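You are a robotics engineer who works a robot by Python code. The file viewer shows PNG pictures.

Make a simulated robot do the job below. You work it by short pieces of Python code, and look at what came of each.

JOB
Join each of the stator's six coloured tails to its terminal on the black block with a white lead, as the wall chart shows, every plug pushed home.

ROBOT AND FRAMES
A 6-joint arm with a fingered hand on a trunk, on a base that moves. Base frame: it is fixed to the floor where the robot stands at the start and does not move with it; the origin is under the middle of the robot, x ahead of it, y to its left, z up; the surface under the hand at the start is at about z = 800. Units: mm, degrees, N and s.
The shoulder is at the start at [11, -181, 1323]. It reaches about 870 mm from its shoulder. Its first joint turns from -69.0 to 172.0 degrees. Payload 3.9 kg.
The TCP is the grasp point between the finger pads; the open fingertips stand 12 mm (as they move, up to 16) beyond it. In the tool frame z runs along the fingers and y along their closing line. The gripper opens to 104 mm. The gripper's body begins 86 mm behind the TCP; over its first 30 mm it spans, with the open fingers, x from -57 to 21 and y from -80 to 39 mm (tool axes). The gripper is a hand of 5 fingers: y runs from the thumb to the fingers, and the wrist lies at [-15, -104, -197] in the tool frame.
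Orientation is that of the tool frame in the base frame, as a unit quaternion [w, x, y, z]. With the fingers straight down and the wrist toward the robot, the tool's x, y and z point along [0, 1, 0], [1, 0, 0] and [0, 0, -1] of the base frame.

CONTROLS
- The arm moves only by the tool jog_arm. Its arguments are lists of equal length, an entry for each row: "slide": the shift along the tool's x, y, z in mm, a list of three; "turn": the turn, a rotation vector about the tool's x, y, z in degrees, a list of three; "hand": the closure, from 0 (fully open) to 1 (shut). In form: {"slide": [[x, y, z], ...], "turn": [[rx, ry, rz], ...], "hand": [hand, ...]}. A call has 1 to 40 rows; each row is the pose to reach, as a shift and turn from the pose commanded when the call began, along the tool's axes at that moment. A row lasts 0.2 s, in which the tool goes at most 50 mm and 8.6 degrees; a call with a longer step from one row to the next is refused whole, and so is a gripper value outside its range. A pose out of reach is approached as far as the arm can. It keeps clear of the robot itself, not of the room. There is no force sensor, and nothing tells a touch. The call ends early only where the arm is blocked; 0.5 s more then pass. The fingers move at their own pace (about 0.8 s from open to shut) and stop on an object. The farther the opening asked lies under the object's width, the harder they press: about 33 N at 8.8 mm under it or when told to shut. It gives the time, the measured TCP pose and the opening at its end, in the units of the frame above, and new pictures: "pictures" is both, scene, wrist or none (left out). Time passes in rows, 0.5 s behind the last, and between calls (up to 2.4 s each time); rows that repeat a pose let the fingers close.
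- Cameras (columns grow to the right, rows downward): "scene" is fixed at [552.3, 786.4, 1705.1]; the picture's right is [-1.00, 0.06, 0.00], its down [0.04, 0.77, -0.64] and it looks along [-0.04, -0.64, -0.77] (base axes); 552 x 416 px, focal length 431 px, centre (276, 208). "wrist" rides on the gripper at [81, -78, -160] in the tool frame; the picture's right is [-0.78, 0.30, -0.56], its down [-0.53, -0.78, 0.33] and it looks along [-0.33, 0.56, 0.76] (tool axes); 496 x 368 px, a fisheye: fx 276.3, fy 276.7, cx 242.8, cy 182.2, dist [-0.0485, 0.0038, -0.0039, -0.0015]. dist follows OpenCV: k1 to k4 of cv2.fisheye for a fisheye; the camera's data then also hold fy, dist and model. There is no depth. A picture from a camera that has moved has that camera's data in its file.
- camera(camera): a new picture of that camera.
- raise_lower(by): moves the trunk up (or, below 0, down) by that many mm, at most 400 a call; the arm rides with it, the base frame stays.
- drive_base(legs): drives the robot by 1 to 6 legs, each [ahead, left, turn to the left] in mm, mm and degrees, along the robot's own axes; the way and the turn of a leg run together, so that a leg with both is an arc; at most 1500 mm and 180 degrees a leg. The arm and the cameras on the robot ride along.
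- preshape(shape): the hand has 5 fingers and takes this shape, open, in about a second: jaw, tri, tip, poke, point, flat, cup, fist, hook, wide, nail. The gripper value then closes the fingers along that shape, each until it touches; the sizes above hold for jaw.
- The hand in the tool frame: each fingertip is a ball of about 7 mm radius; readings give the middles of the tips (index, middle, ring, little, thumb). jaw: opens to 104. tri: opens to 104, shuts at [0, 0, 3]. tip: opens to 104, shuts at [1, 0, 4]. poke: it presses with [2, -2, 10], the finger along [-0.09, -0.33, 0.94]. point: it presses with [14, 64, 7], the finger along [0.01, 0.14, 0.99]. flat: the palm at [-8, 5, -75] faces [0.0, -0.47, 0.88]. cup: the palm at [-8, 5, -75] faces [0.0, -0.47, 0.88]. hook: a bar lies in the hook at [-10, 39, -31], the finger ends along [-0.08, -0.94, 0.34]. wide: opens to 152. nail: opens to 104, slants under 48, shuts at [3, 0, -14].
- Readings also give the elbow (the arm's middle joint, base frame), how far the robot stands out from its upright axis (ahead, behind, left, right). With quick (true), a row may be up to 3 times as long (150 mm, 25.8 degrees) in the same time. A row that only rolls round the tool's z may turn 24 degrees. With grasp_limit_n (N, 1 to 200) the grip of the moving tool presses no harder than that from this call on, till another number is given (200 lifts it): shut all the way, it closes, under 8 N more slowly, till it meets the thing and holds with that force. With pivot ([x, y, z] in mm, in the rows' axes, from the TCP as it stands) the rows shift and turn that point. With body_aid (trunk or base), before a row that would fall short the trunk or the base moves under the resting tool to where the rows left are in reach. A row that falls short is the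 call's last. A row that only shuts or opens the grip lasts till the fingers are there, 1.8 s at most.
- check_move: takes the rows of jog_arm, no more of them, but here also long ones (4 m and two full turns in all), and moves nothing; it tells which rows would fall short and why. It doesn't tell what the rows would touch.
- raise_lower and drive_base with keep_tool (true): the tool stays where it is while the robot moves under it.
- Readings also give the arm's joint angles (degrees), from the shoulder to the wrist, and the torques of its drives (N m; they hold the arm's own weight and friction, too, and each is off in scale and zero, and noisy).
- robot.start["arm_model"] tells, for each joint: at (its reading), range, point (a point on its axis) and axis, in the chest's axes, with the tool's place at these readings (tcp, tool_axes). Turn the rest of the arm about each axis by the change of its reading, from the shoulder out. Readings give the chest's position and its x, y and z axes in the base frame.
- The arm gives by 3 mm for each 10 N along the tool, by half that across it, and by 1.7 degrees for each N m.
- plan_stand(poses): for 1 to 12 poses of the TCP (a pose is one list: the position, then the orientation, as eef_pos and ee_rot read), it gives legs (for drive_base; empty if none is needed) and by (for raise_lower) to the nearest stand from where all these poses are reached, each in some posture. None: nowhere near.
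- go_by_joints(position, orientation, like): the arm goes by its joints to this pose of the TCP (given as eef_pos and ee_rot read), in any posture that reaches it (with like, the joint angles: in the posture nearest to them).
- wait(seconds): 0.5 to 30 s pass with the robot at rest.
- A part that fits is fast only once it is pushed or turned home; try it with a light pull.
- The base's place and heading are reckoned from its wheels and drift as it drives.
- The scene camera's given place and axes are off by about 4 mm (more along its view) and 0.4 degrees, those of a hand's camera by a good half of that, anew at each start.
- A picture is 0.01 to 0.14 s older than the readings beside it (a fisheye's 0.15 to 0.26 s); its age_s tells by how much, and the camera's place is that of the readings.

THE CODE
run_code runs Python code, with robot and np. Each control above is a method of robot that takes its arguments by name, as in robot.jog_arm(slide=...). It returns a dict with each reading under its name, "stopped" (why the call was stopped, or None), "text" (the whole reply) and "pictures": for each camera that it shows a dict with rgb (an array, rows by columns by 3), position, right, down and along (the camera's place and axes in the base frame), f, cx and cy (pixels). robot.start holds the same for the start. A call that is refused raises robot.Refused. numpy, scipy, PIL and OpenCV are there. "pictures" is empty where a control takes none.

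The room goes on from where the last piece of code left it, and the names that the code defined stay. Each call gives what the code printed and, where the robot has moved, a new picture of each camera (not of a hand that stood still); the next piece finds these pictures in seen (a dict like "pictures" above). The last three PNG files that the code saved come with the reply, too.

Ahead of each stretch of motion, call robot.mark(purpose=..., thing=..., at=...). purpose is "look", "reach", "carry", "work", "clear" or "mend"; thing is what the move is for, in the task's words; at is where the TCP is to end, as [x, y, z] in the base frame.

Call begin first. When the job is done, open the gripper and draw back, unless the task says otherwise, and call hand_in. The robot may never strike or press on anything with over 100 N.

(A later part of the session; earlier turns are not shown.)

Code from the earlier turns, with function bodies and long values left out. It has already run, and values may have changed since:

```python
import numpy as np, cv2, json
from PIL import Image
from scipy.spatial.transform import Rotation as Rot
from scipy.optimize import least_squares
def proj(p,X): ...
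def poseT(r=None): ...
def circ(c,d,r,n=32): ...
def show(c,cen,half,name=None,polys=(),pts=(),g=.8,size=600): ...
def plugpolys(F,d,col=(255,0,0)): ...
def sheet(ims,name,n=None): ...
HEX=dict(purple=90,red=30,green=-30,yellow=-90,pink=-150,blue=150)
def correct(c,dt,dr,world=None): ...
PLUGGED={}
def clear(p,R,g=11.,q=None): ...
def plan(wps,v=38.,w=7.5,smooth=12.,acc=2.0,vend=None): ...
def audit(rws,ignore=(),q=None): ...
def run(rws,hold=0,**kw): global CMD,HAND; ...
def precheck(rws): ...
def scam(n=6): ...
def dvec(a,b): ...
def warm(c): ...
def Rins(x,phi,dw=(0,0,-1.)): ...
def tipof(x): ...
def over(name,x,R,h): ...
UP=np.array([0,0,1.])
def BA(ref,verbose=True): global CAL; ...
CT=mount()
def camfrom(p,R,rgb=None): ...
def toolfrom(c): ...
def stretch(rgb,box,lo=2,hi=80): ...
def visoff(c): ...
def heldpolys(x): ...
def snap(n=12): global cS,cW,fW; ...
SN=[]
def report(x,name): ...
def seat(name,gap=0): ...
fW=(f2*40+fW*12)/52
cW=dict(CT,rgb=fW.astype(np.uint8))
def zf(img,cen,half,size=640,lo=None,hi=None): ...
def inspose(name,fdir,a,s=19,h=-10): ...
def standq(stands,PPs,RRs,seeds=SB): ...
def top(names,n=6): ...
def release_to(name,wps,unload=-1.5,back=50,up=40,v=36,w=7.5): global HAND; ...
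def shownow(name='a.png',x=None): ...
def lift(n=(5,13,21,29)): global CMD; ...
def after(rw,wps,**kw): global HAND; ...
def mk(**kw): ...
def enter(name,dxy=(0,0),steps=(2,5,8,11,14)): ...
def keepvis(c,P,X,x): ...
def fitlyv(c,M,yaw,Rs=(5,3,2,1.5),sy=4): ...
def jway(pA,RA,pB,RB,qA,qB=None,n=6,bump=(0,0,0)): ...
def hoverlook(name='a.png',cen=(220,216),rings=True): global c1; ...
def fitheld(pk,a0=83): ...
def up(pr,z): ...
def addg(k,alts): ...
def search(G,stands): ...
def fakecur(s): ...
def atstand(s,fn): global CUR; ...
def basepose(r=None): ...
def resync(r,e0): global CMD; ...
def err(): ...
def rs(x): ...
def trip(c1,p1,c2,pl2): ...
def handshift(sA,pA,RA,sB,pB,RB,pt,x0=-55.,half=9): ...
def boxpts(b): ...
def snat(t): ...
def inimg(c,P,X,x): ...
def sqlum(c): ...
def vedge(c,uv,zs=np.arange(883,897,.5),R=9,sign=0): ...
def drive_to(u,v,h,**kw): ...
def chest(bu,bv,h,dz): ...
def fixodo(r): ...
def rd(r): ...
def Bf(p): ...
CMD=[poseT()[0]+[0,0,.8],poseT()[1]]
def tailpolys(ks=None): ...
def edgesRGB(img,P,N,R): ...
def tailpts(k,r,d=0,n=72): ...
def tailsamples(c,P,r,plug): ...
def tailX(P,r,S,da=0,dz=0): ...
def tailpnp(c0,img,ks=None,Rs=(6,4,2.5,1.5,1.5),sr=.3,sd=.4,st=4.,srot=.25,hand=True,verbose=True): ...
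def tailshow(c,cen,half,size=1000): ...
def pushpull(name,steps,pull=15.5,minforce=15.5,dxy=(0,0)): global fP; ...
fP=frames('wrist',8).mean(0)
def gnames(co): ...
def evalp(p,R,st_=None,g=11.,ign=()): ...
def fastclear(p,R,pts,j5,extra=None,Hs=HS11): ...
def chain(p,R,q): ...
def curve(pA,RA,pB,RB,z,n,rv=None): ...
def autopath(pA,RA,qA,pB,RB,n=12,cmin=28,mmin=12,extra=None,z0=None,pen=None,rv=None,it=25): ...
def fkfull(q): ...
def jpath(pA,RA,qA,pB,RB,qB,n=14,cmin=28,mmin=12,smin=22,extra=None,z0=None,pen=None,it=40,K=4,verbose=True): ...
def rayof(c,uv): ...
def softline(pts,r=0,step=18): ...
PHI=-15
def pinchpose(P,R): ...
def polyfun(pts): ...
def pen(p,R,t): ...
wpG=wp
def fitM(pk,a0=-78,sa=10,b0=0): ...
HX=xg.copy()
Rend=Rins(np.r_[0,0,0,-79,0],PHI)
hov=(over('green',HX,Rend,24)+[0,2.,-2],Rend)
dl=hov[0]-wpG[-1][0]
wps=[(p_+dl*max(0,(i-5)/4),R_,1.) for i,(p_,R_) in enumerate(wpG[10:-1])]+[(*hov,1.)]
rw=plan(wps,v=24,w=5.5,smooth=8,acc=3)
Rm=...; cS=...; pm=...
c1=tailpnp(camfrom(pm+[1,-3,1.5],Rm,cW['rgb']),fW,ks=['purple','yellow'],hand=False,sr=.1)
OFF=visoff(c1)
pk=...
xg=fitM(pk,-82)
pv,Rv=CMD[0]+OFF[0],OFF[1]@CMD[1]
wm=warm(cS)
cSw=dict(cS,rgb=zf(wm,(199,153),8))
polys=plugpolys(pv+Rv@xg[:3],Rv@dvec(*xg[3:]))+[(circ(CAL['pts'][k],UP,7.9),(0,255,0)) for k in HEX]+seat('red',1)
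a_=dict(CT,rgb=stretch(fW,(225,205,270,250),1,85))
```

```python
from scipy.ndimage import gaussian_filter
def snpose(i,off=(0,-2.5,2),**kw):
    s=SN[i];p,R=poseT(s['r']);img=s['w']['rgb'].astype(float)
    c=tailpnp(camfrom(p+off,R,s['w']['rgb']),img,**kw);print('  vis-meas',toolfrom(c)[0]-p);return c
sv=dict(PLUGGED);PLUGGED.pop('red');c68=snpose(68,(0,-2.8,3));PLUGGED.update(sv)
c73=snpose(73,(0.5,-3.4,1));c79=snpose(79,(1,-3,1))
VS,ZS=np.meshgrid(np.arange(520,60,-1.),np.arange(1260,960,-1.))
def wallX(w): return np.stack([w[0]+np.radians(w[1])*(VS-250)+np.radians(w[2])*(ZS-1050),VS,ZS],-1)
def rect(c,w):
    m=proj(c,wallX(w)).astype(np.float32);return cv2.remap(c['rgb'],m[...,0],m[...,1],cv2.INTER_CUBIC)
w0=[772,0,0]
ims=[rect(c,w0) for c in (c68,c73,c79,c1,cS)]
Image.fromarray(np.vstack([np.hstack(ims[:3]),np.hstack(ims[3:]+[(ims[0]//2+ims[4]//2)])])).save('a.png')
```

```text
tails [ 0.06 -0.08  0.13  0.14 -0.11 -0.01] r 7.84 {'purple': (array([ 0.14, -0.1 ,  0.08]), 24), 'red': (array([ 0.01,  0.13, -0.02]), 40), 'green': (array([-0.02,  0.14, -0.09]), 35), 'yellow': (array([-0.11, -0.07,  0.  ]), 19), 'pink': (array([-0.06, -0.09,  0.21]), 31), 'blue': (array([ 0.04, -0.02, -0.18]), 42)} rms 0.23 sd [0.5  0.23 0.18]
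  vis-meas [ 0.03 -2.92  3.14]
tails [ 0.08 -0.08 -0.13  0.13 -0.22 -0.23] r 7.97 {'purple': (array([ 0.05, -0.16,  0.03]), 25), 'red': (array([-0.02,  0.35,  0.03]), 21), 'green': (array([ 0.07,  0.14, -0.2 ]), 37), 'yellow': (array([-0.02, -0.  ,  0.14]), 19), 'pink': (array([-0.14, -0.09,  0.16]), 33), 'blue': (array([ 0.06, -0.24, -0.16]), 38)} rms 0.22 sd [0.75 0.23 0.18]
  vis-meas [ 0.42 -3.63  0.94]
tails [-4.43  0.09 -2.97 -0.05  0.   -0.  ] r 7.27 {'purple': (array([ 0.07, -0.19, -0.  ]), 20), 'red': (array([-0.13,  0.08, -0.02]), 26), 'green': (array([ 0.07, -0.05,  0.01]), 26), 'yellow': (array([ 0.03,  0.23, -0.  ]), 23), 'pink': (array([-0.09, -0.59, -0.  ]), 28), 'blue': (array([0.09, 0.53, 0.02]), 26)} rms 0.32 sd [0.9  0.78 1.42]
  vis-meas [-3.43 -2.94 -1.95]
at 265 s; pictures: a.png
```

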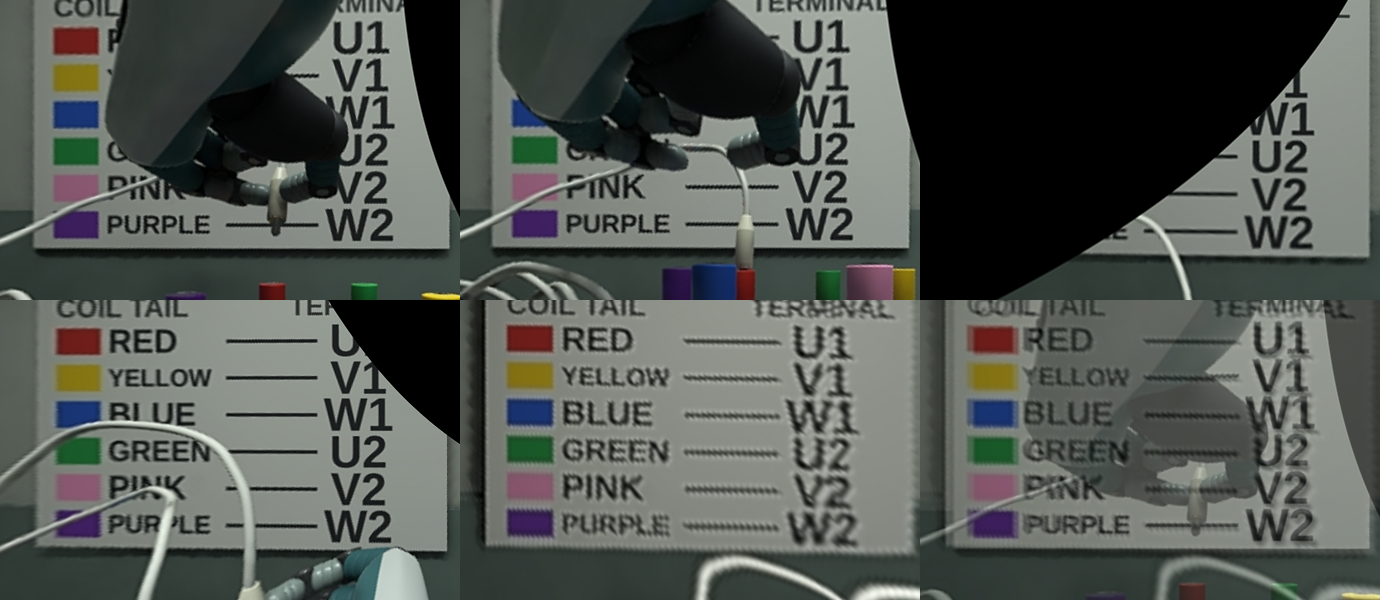

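```python
def chartobs(cams,ref,w=(772,0,0),thr=.8):
    I=[gaussian_filter(rect(c,w).astype(np.float32).mean(2),1.2) for c in cams];Xg=wallX(w);obs=[];cen=[]
    for yy in (41,77,114,151,188,225):
        for xx in (55,100,135,165,200,232,315,345,375): cen.append((xx,yy))
    cen+=[(40,247),(445,247)]
    for j,(xx,yy) in enumerate(cen):
        T=I[ref][yy-18:yy+19,xx-15:xx+16] if xx<440 else I[ref][yy-12:yy+13,xx-12:xx+13]
        hy,hx=T.shape[0]//2,T.shape[1]//2;o=[]
        for i in range(len(cams)):
            if i==ref: continue
            y0,x0=max(yy-hy-12,0),max(xx-hx-12,0);S=I[i][y0:yy+hy+13,x0:xx+hx+13]
            M=cv2.matchTemplate(S,T,cv2.TM_CCOEFF_NORMED);a,b=np.unravel_index(M.argmax(),M.shape)
            if M.max()<thr or not(0<a<M.shape[0]-1 and 0<b<M.shape[1]-1): continue
            ca=2*M[a,b]-M[a-1,b]-M[a+1,b];cb=2*M[a,b]-M[a,b-1]-M[a,b+1]
            if min(ca,cb)<.012: continue
            da=(M[a+1,b]-M[a-1,b])/2/ca;db=(M[a,b+1]-M[a,b-1])/2/cb
            py,px=y0+a+da+hy,x0+b+db+hx;X=np.array([w[0],520-px,1260-py]);o.append((i,proj(cams[i],X)))
        if o: obs.append((np.array([520.-xx,1260.-yy]),[(ref,proj(cams[ref],Xg[yy,xx]))]+o))
    return obs
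cams=[c68,c73,c79,c1,cS]
ob=chartobs(cams,3,thr=.88);print(len(ob),np.bincount([i for _,o in ob for i,_ in o]))
TD={}
sv=dict(PLUGGED);PLUGGED.pop('red');snpose(68,(0,-2.8,3),verbose=False);PLUGGED.update(sv);TD[0]=dict(tailpnp.d)
snpose(73,(0.5,-3.4,1),verbose=False);TD[1]=dict(tailpnp.d);snpose(79,(1,-3,1),verbose=False);TD[2]=dict(tailpnp.d)
tailpnp(c1,fW,ks=['purple','yellow'],hand=False,sr=.1,verbose=False);TD[3]=dict(tailpnp.d)
tob=[(i,k,proj(cams[i],CAL['pts'][k]+d)) for i in TD for k,d in TD[i].items()]+[(4,k,proj(cS,CAL['pts'][k])) for k in HEX]
HK=list(HEX)
def unp(y):
    cs=[correct(c,np.zeros(3),np.zeros(3),(y[6*i:6*i+3],y[6*i+3:6*i+6],c['position']+170*c['along'])) for i,c in enumerate(cams)]
    return cs,y[30:33],y[33:51].reshape(6,3),y[51:].reshape(-1,2)
def resb(y):
    cs,w,td,pp=unp(y);o=[]
    for (vz,ol),d in zip(ob,pp):
        v_,z_=vz+d;X=np.array([772+w[0]+np.radians(w[1])*(v_-250)+np.radians(w[2])*(z_-1050),v_,z_])
        for i,px in ol: o.append((proj(cs[i],X)-px)/.4)
    for i,k,px in tob: o.append((proj(cs[i],CAL['pts'][k]+td[HK.index(k)])-px)/.35)
    o.append(td.ravel()/.3);o.append(y[:30]/np.r_[np.tile([3,3,3,.3,.3,.3],4),1,1,1,.1,.1,.1]);o.append(w/[20,1,.3])
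    return np.concatenate(o)
so=least_squares(resb,np.zeros(51+2*len(ob)),loss='soft_l1',max_nfev=20);cs,w_,td,pp=unp(so.x)
print(so.x[:30].reshape(5,6),w_,np.sqrt(np.mean(so.fun**2)));print(td)
print('sd',np.sqrt(np.diag(np.linalg.inv(so.jac.T@so.jac)))[18:24])
print(visoff(cs[3])[0],np.degrees(Rot.from_matrix(visoff(cs[3])[1]).as_rotvec()))
```

```text
32 [16 11  9 32 30]
  vis-meas [ 0.03 -2.92  3.14]
  vis-meas [ 0.42 -3.63  0.94]
  vis-meas [-3.43 -2.94 -1.95]
[[-0.17  0.24 -0.17 -0.17  0.11  0.14]
 [-0.08  0.24 -0.22 -0.22  0.29  0.03]
 [-4.83  0.49  0.35 -0.24 -1.37  0.  ]
 [-0.35 -0.01  0.22 -0.05 -0.06  0.12]
 [ 0.35 -0.67  0.05  0.06 -0.07 -0.11]] [-1.09  0.87 -0.01] 0.5409695216894111
[[-0.08 -0.01 -0.1 ]
 [ 0.11  0.27 -0.14]
 [ 0.21  0.15 -0.1 ]
 [ 0.01 -0.08  0.2 ]
 [-0.11 -0.16  0.42]
 [-0.1  -0.08 -0.11]]
sd [0.39 0.39 0.46 0.11 0.18 0.12]
[ 2.34 -2.41  0.96] [-0.1  -0.09 -0.13]
at 265 s; pictures: none, as the robot has not moved
```

```python
OFF=visoff(cs[3]);HX=xg.copy()
p,R=CMD[0]+[-1.1,0.8,-19.5],CMD[1].copy()
print({k:(round(v[0],1),v[1]) for k,v in clear(p+OFF[0]+[0,0,-17],R).items() if v[0]<25})
pmA,RmA=poseT();cSA=cS;cA=cs[3]
robot.mark(purpose='carry',thing="U2 lead's plug to the green tail",at=Bf(p))
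r=run(plan([(p,R,1.)],v=8),grasp_limit_n=18);rB=CUR
snap(24);cS=scam(40);pm,Rm=poseT()
c1=tailpnp(camfrom(CMD[0]+OFF[0]+(pm-CMD[0])-(pmA-SN[-2]['cmd'][0]),OFF[1]@CMD[1],cW['rgb']),fW,ks=['purple','yellow'],hand=False,sr=.1,srot=.15);OFF=visoff(c1);print(OFF[0])
tailpnp.d.update({k:0 for k in HEX if k not in tailpnp.d});report(HX,'green')
def sceneview(name,x,half=14,dz=14):
    pv,Rv=CMD[0]+OFF[0],OFF[1]@CMD[1];cen=proj(cS,CAL['pts'][name]+[0,0,dz])
    polys=plugpolys(pv+Rv@x[:3],Rv@dvec(*x[3:]))+[(circ(CAL['pts'][name],UP,7.9),(0,255,0))]
    cSw=dict(cS,rgb=zf(warm(cS),cen+[0,-3],5))
    return [show(cS,cen,half,size=640,g=.7),show(cS,cen,half,polys=polys,size=640,g=.7),show(cSw,cen,half,polys=polys,size=640,g=1)]
sheet(sceneview('green',HX),'b.png')
sheet([show(dict(CT,rgb=stretch(fW,(225,205,270,250),1,85)),(244,226),30,polys=heldpolys(HX),size=900,g=1),tailshow(c1,(260,280),88,size=900)],'a.png')
```

```text
{'stator': (11.6, 53), 't_green': (7.3, 31), 't_yellow': (12.0, 20)}
t 266.9 T [ 670.62  182.79 1014.7 ] gap 5.7 q [ 25.2  53.5  68.2  91.9 -24.   39.8] stop None
   meas-cmd [1.01 0.   1.33] rot [-0.13 -0.03 -0.19] tips [4.4, 8.9, -14.0] [1.8, -12.8, -15.3] tau [12.71 14.98  5.87 -0.25  0.51 -0.15]
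tails [ 1.94  3.33 -7.06 -0.03 -0.02 -0.06] r 7.88 {'purple': (array([-0.2 ,  0.13,  0.03]), 26), 'yellow': (array([ 0.18, -0.17, -0.01]), 41)} rms 0.29 sd [0.5  0.79 0.87]
[ 4.63  0.98 -6.01]
tip - socket [ 4.38  4.48 -4.18] lean [-2.32 -0.32]
at 267 s; pictures: scene, wrist, b.png, a.png
```

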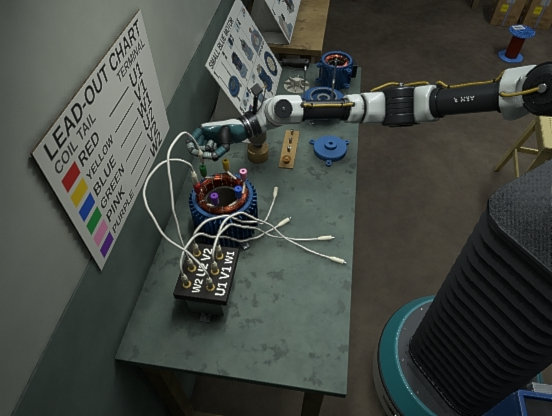

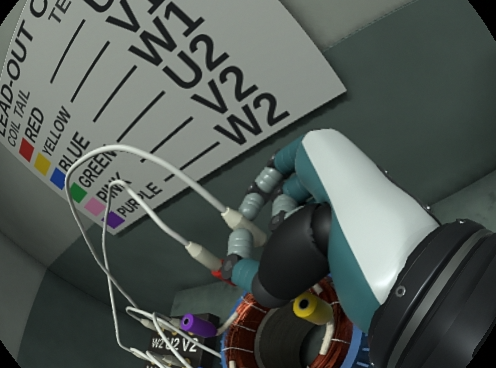

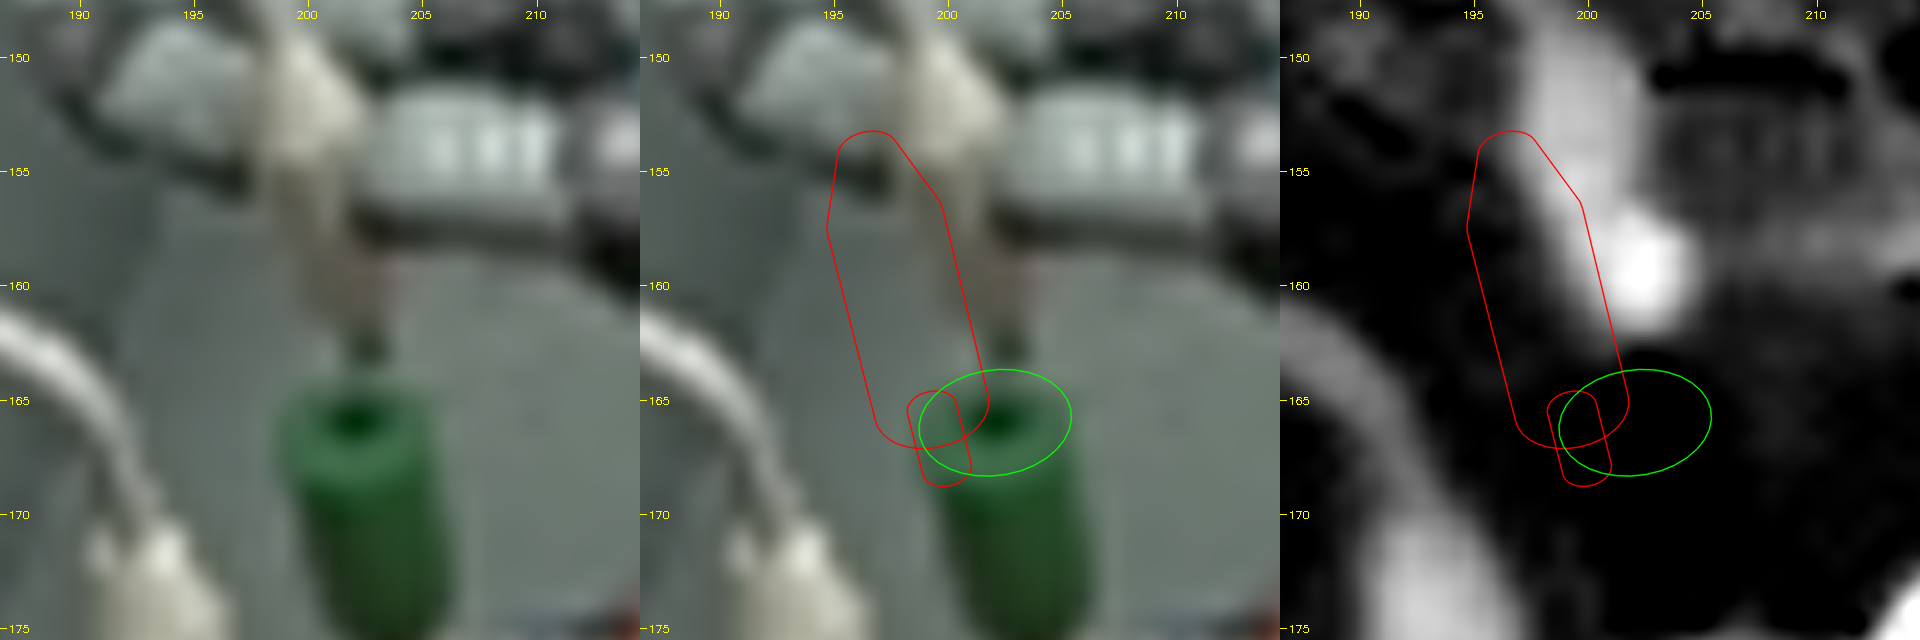

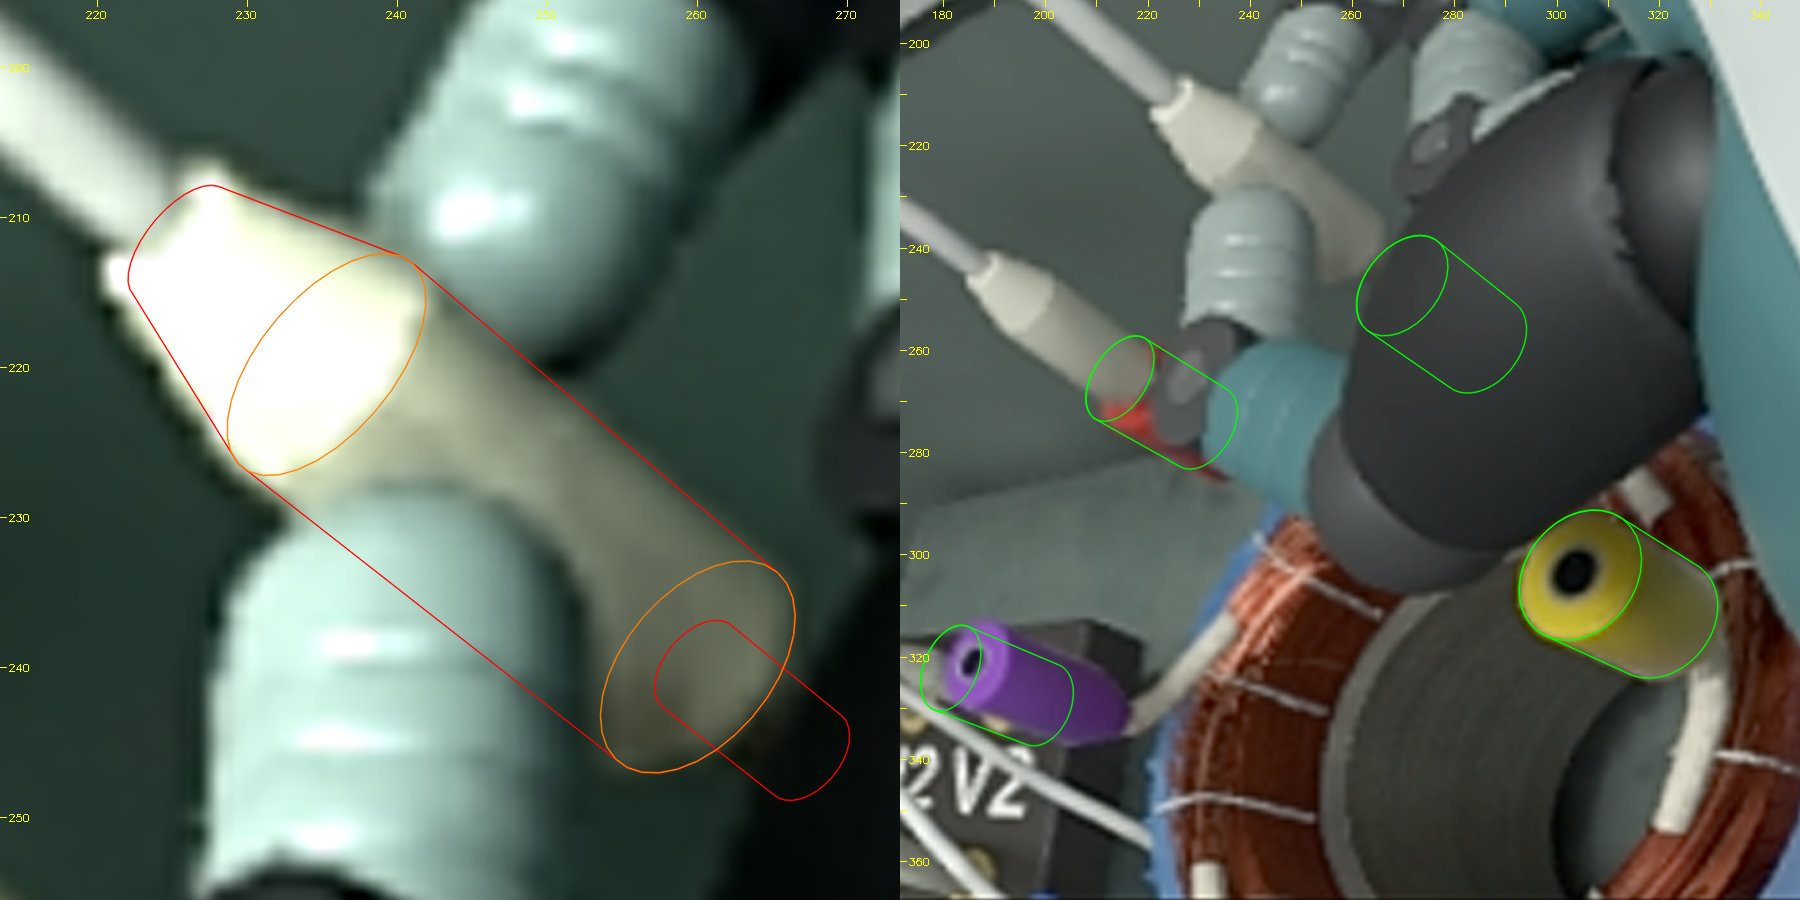

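```python
OFF=visoff.__call__(cA) if False else OFF
pA_,RA_=toolfrom(cA)
c1=tailpnp(camfrom(pA_+(pm-pmA),RA_,cW['rgb']),fW,ks=['purple','yellow'],hand=False,sr=.1,srot=.1,st=1.5,Rs=(2,1.5,1.5));OFF=visoff(c1);print(OFF[0])
tailpnp.d.update({k:0 for k in HEX if k not in tailpnp.d});report(HX,'green')
Pg=CAL['pts']['green'];u0=proj(cS,Pg);JS=np.stack([proj(cS,Pg+e)-u0 for e in np.eye(3)],1);print(u0,JS)
sheet(sceneview('green',HX,half=11,dz=14),'b.png')
L=cS['rgb'].astype(float)
with np.printoptions(linewidth=200):
    print(np.arange(196,208));print(L[157:169,196:208].mean(2).round().astype(int))
    print((L[157:169,196:208,0]-L[157:169,196:208,1]).astype(int))
```

```text
tails [-0.8  -0.12 -0.14  0.04  0.   -0.02] r 8.06 {'purple': (array([-0.16, -0.2 , -0.09]), 39), 'yellow': (array([0.22, 0.21, 0.09]), 41)} rms 0.3 sd [0.43 0.66 0.71]
[ 1.87 -2.44  0.94]
tip - socket [1.6  1.08 2.77] lean [-2.34 -0.26]
[202.04 165.98] [[-0.41 -0.1  -0.06]
 [-0.04  0.29 -0.3 ]]
[196 197 198 199 200 201 202 203 204 205 206 207]
[[64 64 68 55 58 74 28 21 37 41 49 52]
 [58 60 62 58 56 60 39 18 23 27 37 37]
 [57 61 62 65 54 53 53 52 72 73 77 76]
 [61 63 66 66 53 52 52 56 74 84 83 81]
 [61 64 66 67 58 50 50 54 80 85 82 81]
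 [62 64 67 70 71 65 41 42 86 86 83 85]
 [64 67 70 72 79 85 39 32 78 87 86 85]
 [65 68 71 73 76 73 53 63 81 86 85 81]
 [67 68 72 68 53 46 31 36 50 64 76 81]
 [69 71 74 54 48 25  8 20 44 54 82 84]
 [69 71 73 51 49 45 36 45 50 49 77 82]
 [69 70 72 50 46 51 50 48 41 38 69 79]]
[[ -8  -8  -5  -2  -1   0  -1  -2  -4  -6  -7  -7]
 [-10  -9  -6  -3   0   1   1   0  -1  -4  -5  -5]
 [ -9  -8  -7  -4  -1   1   3   3   1  -4  -7  -7]
 [ -9  -9  -8  -6  -3   0   3   3   0  -6 -10  -9]
 [-10 -10  -9  -8  -5  -2   0   0  -4  -9 -12 -11]
 [-10 -10 -10  -9  -8  -6  -5  -5  -9 -11 -12 -12]
 [-10 -10 -10 -11 -11 -11 -11 -12 -13 -13 -13 -12]
 [ -9 -10 -11 -14 -16 -18 -18 -19 -19 -17 -13 -12]
 [-10 -11 -14 -20 -24 -24 -22 -25 -26 -23 -16 -12]
 [-11 -12 -17 -25 -31 -29 -23 -30 -34 -29 -19 -13]
 [-11 -12 -17 -27 -36 -36 -34 -36 -38 -31 -20 -13]
 [-11 -12 -15 -24 -33 -38 -38 -39 -38 -30 -20 -14]]
at 267 s; pictures: b.png
```

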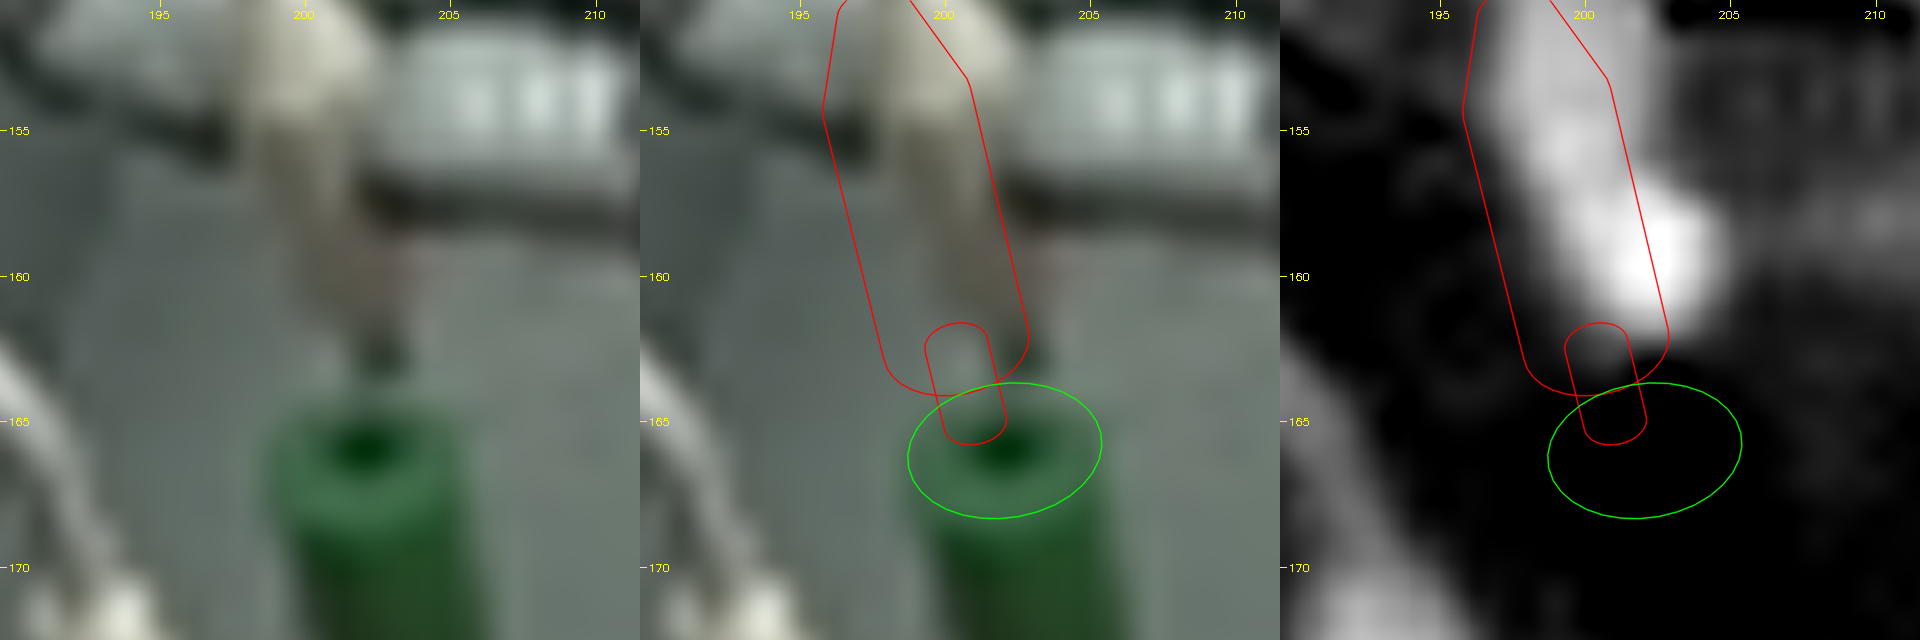

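```python
p,R=CMD[0]+[2.0,2.5,-4.2],CMD[1].copy()
pmA=pm;cA=c1
robot.mark(purpose='carry',thing="U2 lead's plug to the green tail",at=Bf(p))
r=run([(CMD[0]+[1.2,1.5,-2],R,1.),(p,R,1.)],grasp_limit_n=18);rB=CUR
snap(24);cS=scam(40);pm,Rm=poseT();print(pm-pmA)
pA_,RA_=toolfrom(cA)
c1=tailpnp(camfrom(pA_+(pm-pmA),RA_,cW['rgb']),fW,ks=['purple','yellow'],hand=False,sr=.1,srot=.1,st=1.5,Rs=(2,1.5,1.5));OFF=visoff(c1);print(OFF[0],toolfrom(c1)[0]-pA_)
tailpnp.d.update({k:0 for k in HEX if k not in tailpnp.d});report(HX,'green')
dT=(tipof(HX)-CT['position']);dT/=np.linalg.norm(dT);HX2=HX.copy();HX2[:3]-=6.85*dT;report(HX2,'green')
sheet(sceneview('green',HX2,half=11,dz=14),'b.png')
L=cS['rgb'].astype(float)
with np.printoptions(linewidth=200):
    print(np.arange(196,208));print(L[159:169,196:208].mean(2).round().astype(int))
```

```text
t 267.6 T [ 672.46  185.9  1011.6 ] gap 5.7 q [ 26.1  52.6  67.   91.9 -24.5  38.5] stop None
   meas-cmd [0.85 0.61 2.43] rot [-0.13 -0.03 -0.19] tips [4.4, 8.9, -14.0] [1.8, -12.8, -15.3] tau [13.1  14.85  5.91 -0.22  0.55 -0.13]
[ 1.84  3.11 -3.1 ]
tails [ 0.13 -0.3   0.22  0.03 -0.   -0.02] r 8.04 {'purple': (array([-0.16, -0.19, -0.08]), 38), 'yellow': (array([0.15, 0.21, 0.07]), 37)} rms 0.3 sd [0.42 0.66 0.71]
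[ 1.84 -2.12  2.27] [ 1.97  2.83 -2.87]
tip - socket [ 3.57  3.92 -0.1 ] lean [-2.34 -0.23]
tip - socket [-0.13  0.32  4.39] lean [-2.34 -0.23]
[196 197 198 199 200 201 202 203 204 205 206 207]
[[60 72 62 60 70 26 20 32 38 42 43 52]
 [62 62 64 57 58 44 17 19 32 39 38 36]
 [61 64 66 57 53 49 48 64 88 84 80 76]
 [61 66 71 57 51 47 46 67 87 85 85 86]
 [64 68 73 62 52 47 47 83 88 86 85 85]
 [65 68 75 80 68 45 40 68 83 86 85 81]
 [67 68 76 71 41 37 36 37 46 59 77 82]
 [68 71 75 46 30 15  7 18 37 43 84 85]
 [69 71 75 43 32 33 26 38 35 39 79 83]
 [69 70 74 49 34 34 39 41 37 38 71 81]]
at 268 s; pictures: scene, wrist, b.png
```

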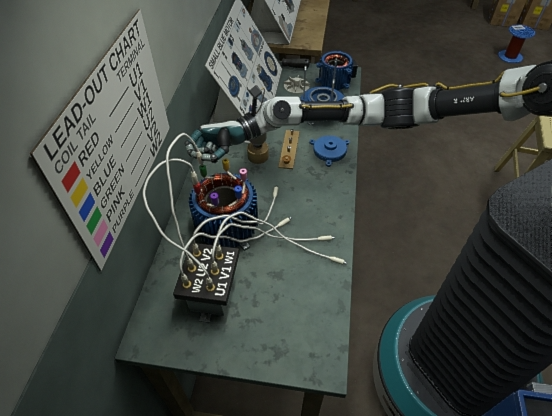

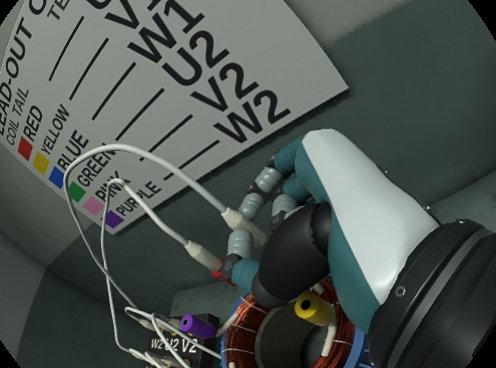

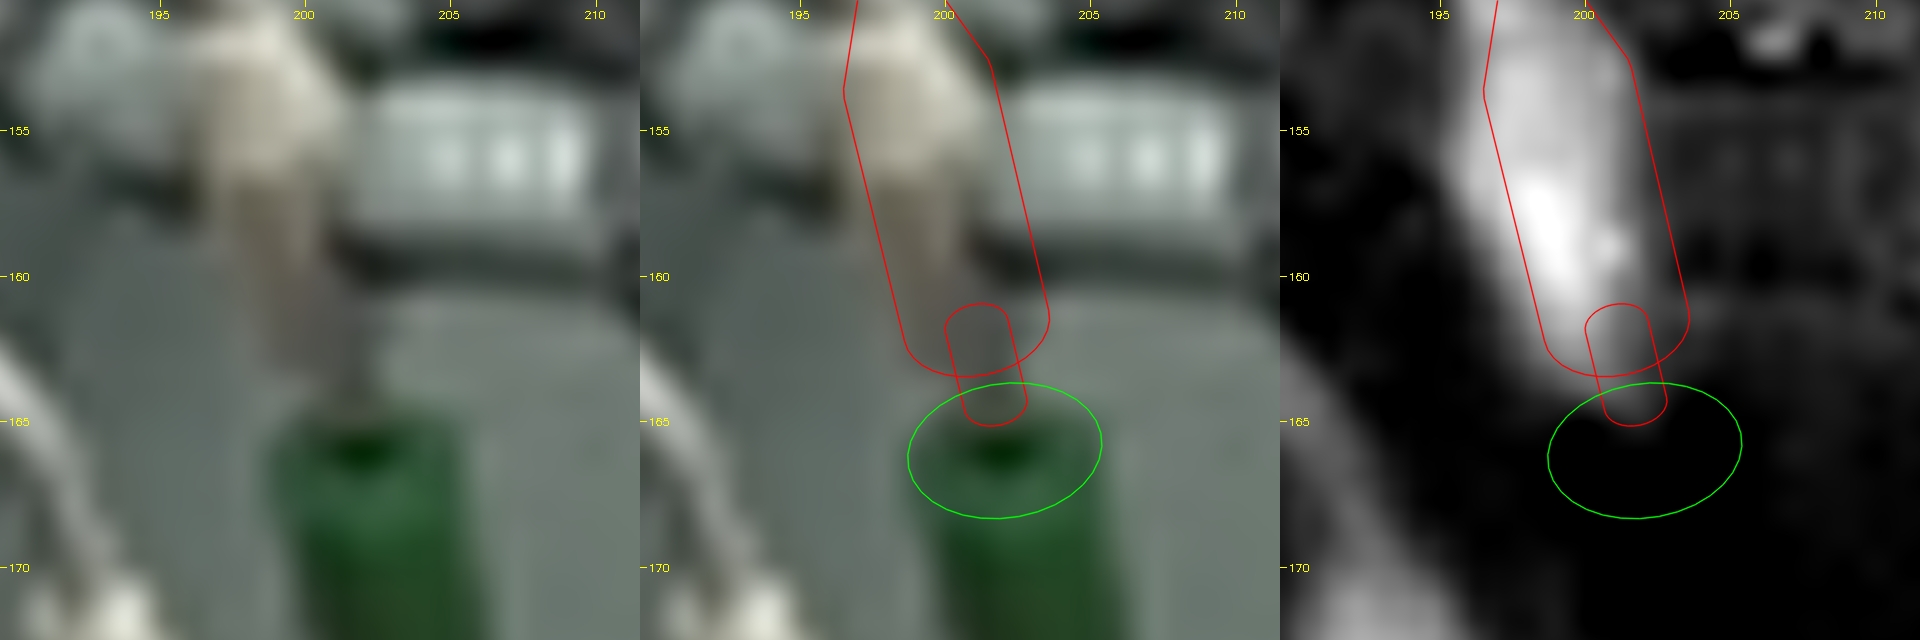

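```python
tv,f=enter('green',(-0.2,-0.4),(2,5,8,11,13.5))
snap(16);cS=scam(24);pm2,Rm2=poseT()
sheet([show(dict(CT,rgb=stretch(fW,(225,205,270,250),1,85)),(244,226),30,polys=heldpolys(HX),size=640,g=1),show(cS,proj(cS,Pg+[0,0,14]),14,polys=seat('green',6),size=640,g=.7),show(cS,proj(cS,Pg+[0,0,14]),14,size=640,g=.7)],'a.png')
```

```text
t 269.1 T [ 672.24  184.94 1001.9 ] gap 5.0 q [ 26.7  52.1  64.9  95.3 -24.6  34. ] stop None
   meas-cmd [0.83 0.05 6.23] rot [-0.09 -0.31 -0.12] tips [4.6, 7.9, -12.3] [4.1, -12.3, -15.3] tau [ 7.85 12.27  4.02 -0.62 -0.54 -0.3 ]
travel 9.700000000000045 force (7.2, array([2.  , 0.37, 6.65]))
at 269 s; pictures: scene, wrist, a.png
```

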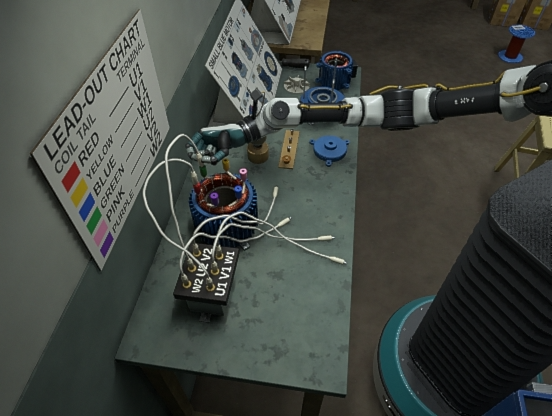

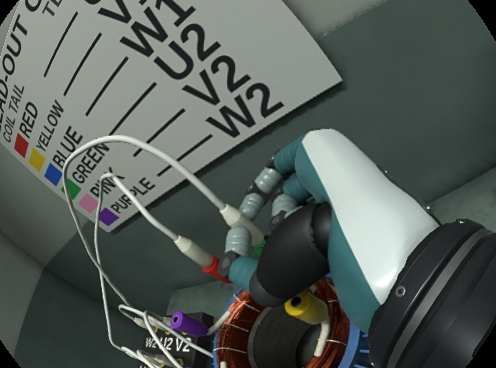

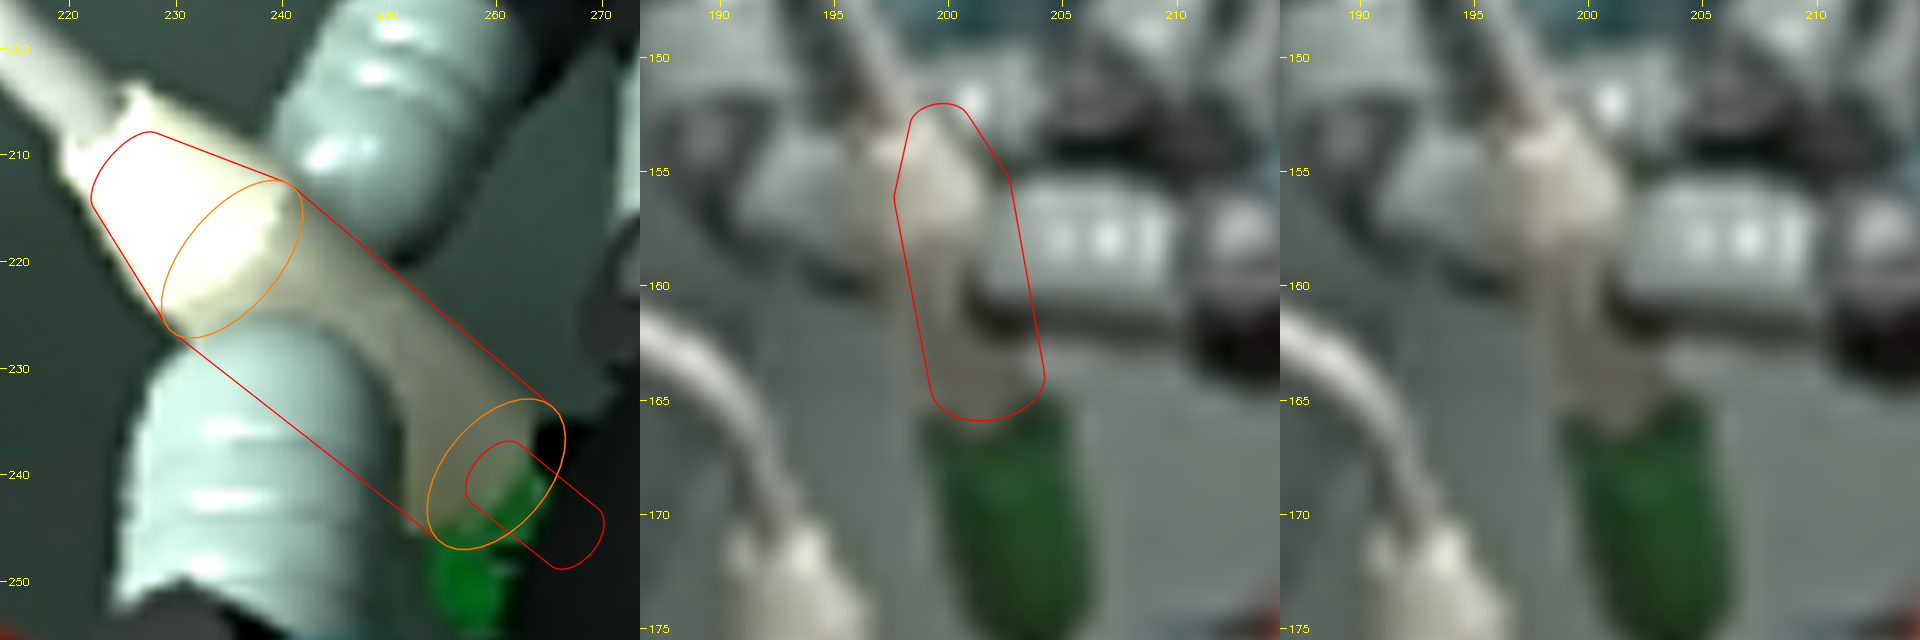

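```python
pA_,RA_=toolfrom(c1)
c2=tailpnp(camfrom(pA_+(pm2-pm),Rm2@Rm.T@RA_,cW['rgb']),fW,ks=['purple','yellow'],hand=False,sr=.1,srot=.2,st=1.5,Rs=(2.5,2,1.5,1.5));print(visoff(c2)[0])
tailpnp.d.update({k:0 for k in HEX if k not in tailpnp.d})
a_=dict(c2,rgb=stretch(fW,(245,228,272,258),1,90))
sheet([show(a_,(255,240),20,size=640,g=.8),show(a_,(255,240),20,polys=seat('green',6)+[(circ(Pg,UP,7.9),(0,255,0)),(circ(Pg+[0,0,.7],UP,2.6),(0,255,0))],size=640,g=.8),tailshow(c2,(235,265),70,size=640)],'a.png')
```

```text
tails [ 0.89  0.32  0.35  0.1  -0.03 -0.07] r 8.05 {'purple': (array([-0.13, -0.15, -0.06]), 39), 'yellow': (array([0.07, 0.13, 0.06]), 37)} rms 0.3 sd [0.46 0.69 0.72]
[ 2.76 -2.3   6.47]
at 269 s; pictures: a.png
```

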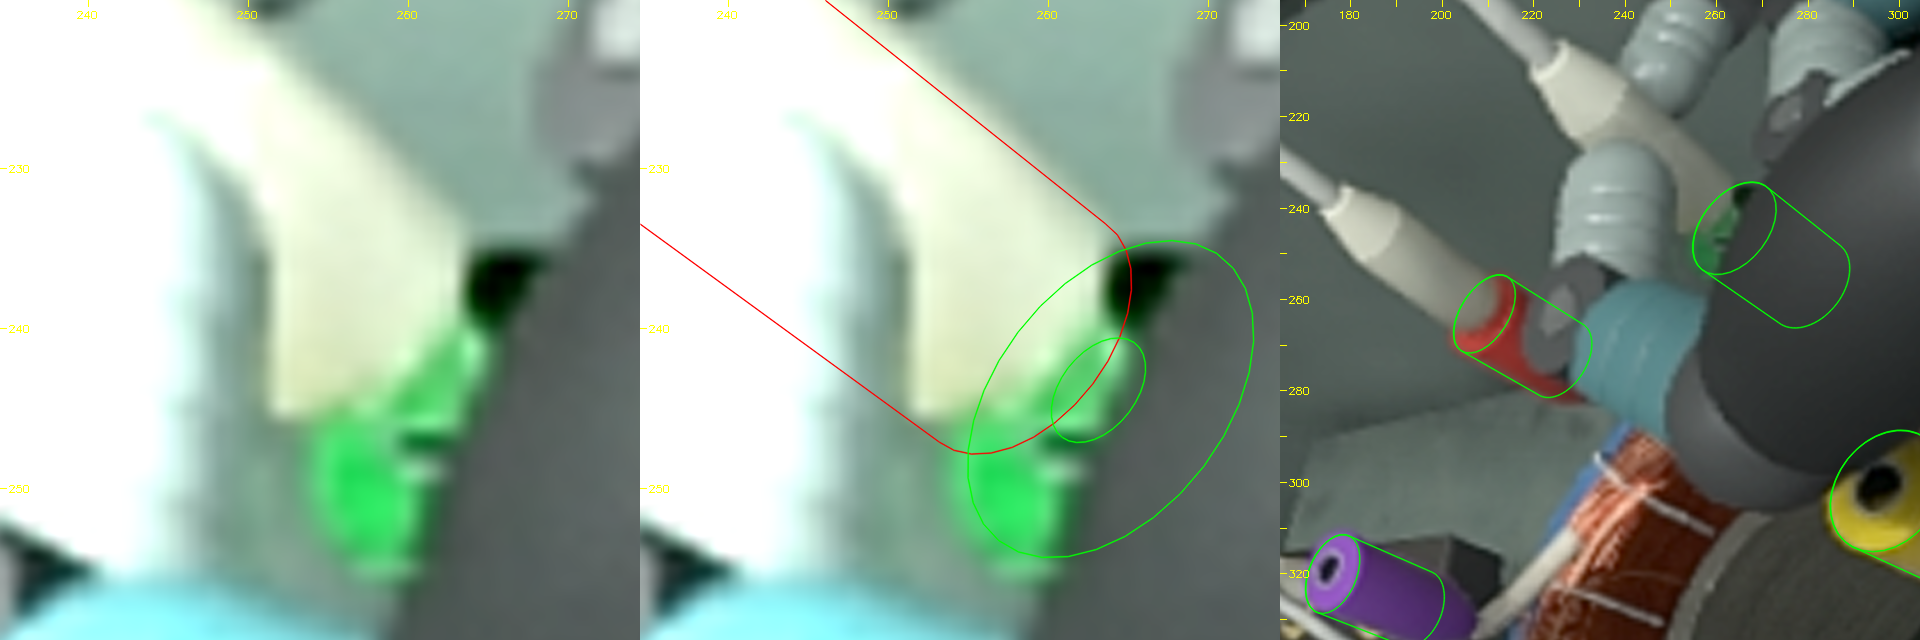

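```python
print({k:(round(v[0],1),v[1]) for k,v in clear(toolfrom(c2)[0]+[0,0,-9],toolfrom(c2)[1]).items() if v[0]<20})
pushpull('green',(2,5,8,11,14,15.5),pull=14,minforce=18.5,dxy=(-1.1,0.2))
snap(16);cS=scam(24)
sheet([show(dict(CT,rgb=fP.astype(np.uint8)),(244,230),36,size=640,g=.6),show(cW,(244,230),36,size=640,g=.6),show(cS,proj(cS,Pg+[0,0,6]),18,polys=seat('green',1)+seat('red',1),size=640,g=.7)],'a.png')
```

```text
{'stator': (8.6, 53), 't_green': (3.6, 31), 't_yellow': (7.6, 20)}
t 270.6 T [671.77 185.76 994.5 ] gap 4.5 q [ 27.3  51.4  62.7  99.  -24.6  29. ] stop None
   meas-cmd [ 1.46  0.68 14.33] rot [ 0.13 -0.79 -0.17] tips [4.0, 8.7, -12.3] [5.1, -11.2, -16.5] tau [ 0.92  7.96 -0.84 -1.3  -2.02 -0.7 ]
travel 7.399999999999977 force (19.4, array([ 2.08,  0.49, 18.76]))
t 271.7 T [671.38 185.18 996.1 ] gap 4.0 q [ 26.1  51.9  65.1  95.6 -24.2  33.7] stop None
   meas-cmd [1.06 0.09 1.93] rot [-0.19  0.03 -0.15] tips [4.0, 8.7, -12.3] [5.0, -11.2, -16.0] tau [11.84 15.97  6.28 -0.25  0.66 -0.1 ]
rose 1.6000000000000227 force (-0.2, array([ 3.03,  2.35, -1.17]))
at 272 s; pictures: scene, wrist, a.png
```

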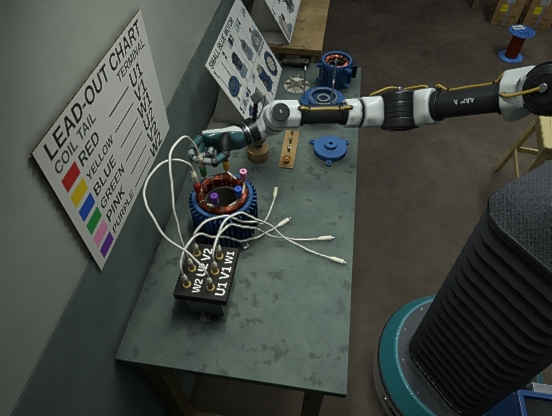

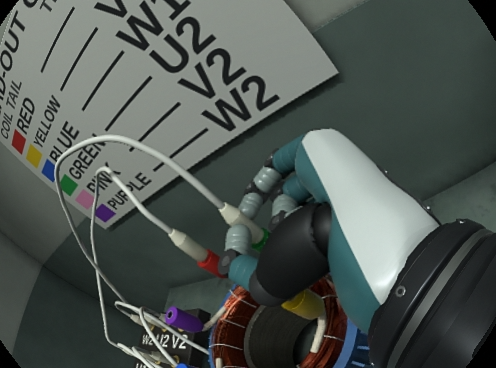

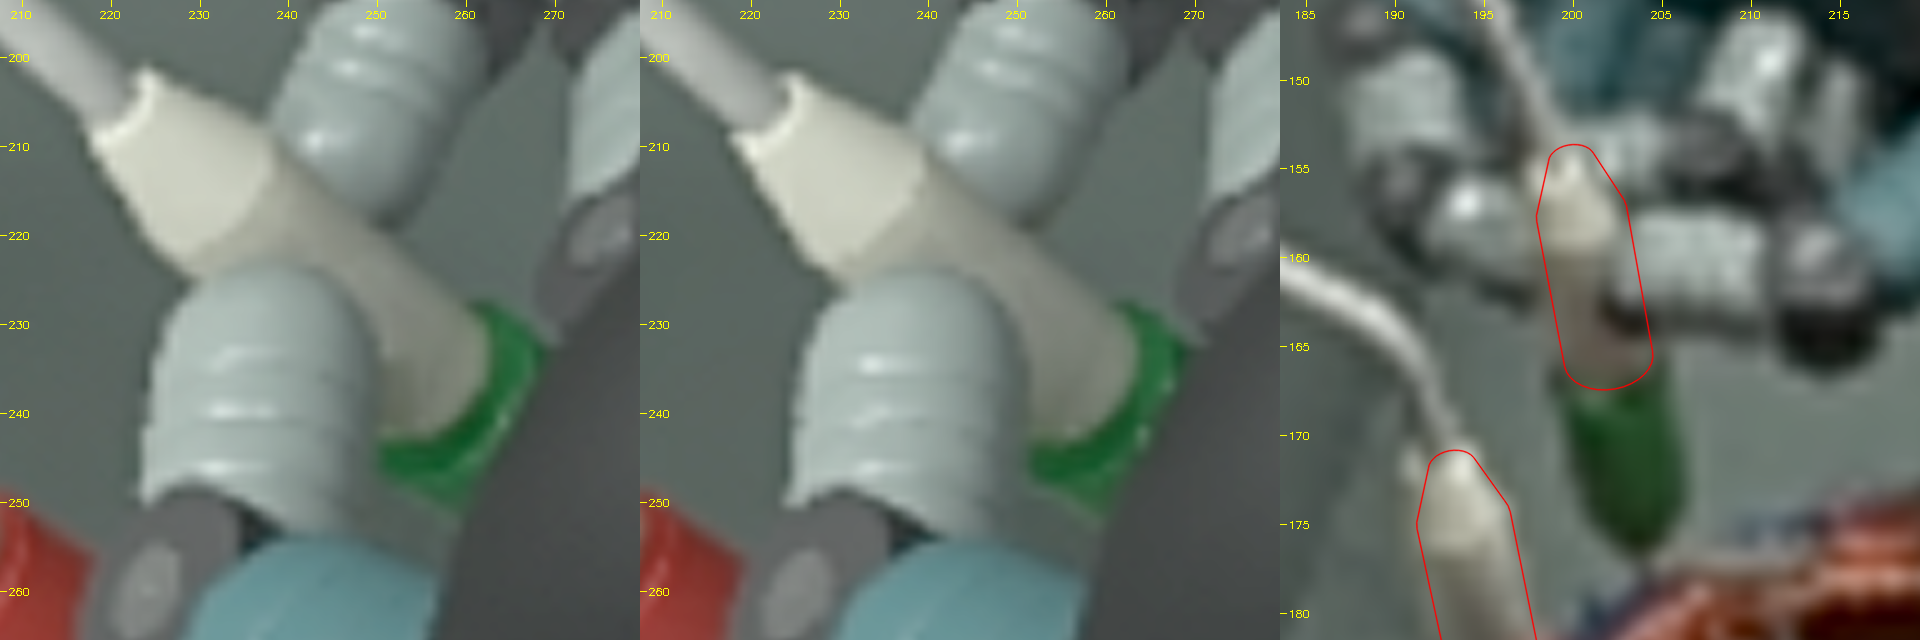

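```python
pm3,Rm3=poseT();pA_,RA_=toolfrom(c2)
c3=tailpnp(camfrom(pA_+(pm3-pm2),Rm3@Rm2.T@RA_,cW['rgb']),fW,ks=['purple','red'],hand=True,sr=.1,srot=.2,st=1.,Rs=(2,1.5,1.5));print(visoff(c3)[0])
tailpnp.d.update({k:0 for k in HEX if k not in tailpnp.d})
a_=dict(c3,rgb=stretch(fW,(245,222,272,255),1,97));b_=dict(c3,rgb=stretch(fW,(190,245,222,280),1,97))
ov=lambda k,g:[(circ(CAL['pts'][k]+[0,0,g],UP,5.9),(255,0,0)),(circ(CAL['pts'][k]+[0,0,g+26.5],UP,5.9),(255,0,0)),(circ(CAL['pts'][k],UP,7.9),(0,255,0))]
sheet([show(a_,(246,228),30,polys=ov('green',1),size=900,g=.8),show(b_,(192,252),30,polys=ov('red',1),size=900,g=.8)],'a.png')
sheet([show(a_,(258,238),14,size=900,g=.8),show(b_,(207,262),14,size=900,g=.8)],'b.png')
```

```text
tails [-0.73  0.25 -0.08 -0.02 -0.02  0.06] r 7.88 {'purple': (array([0.08, 0.05, 0.04]), 35), 'red': (array([ 0.04, -0.09, -0.04]), 26)} rms 0.27 sd [0.5  0.74 0.59]
[ 2.25 -2.02  2.08]
at 272 s; pictures: a.png, b.png
```

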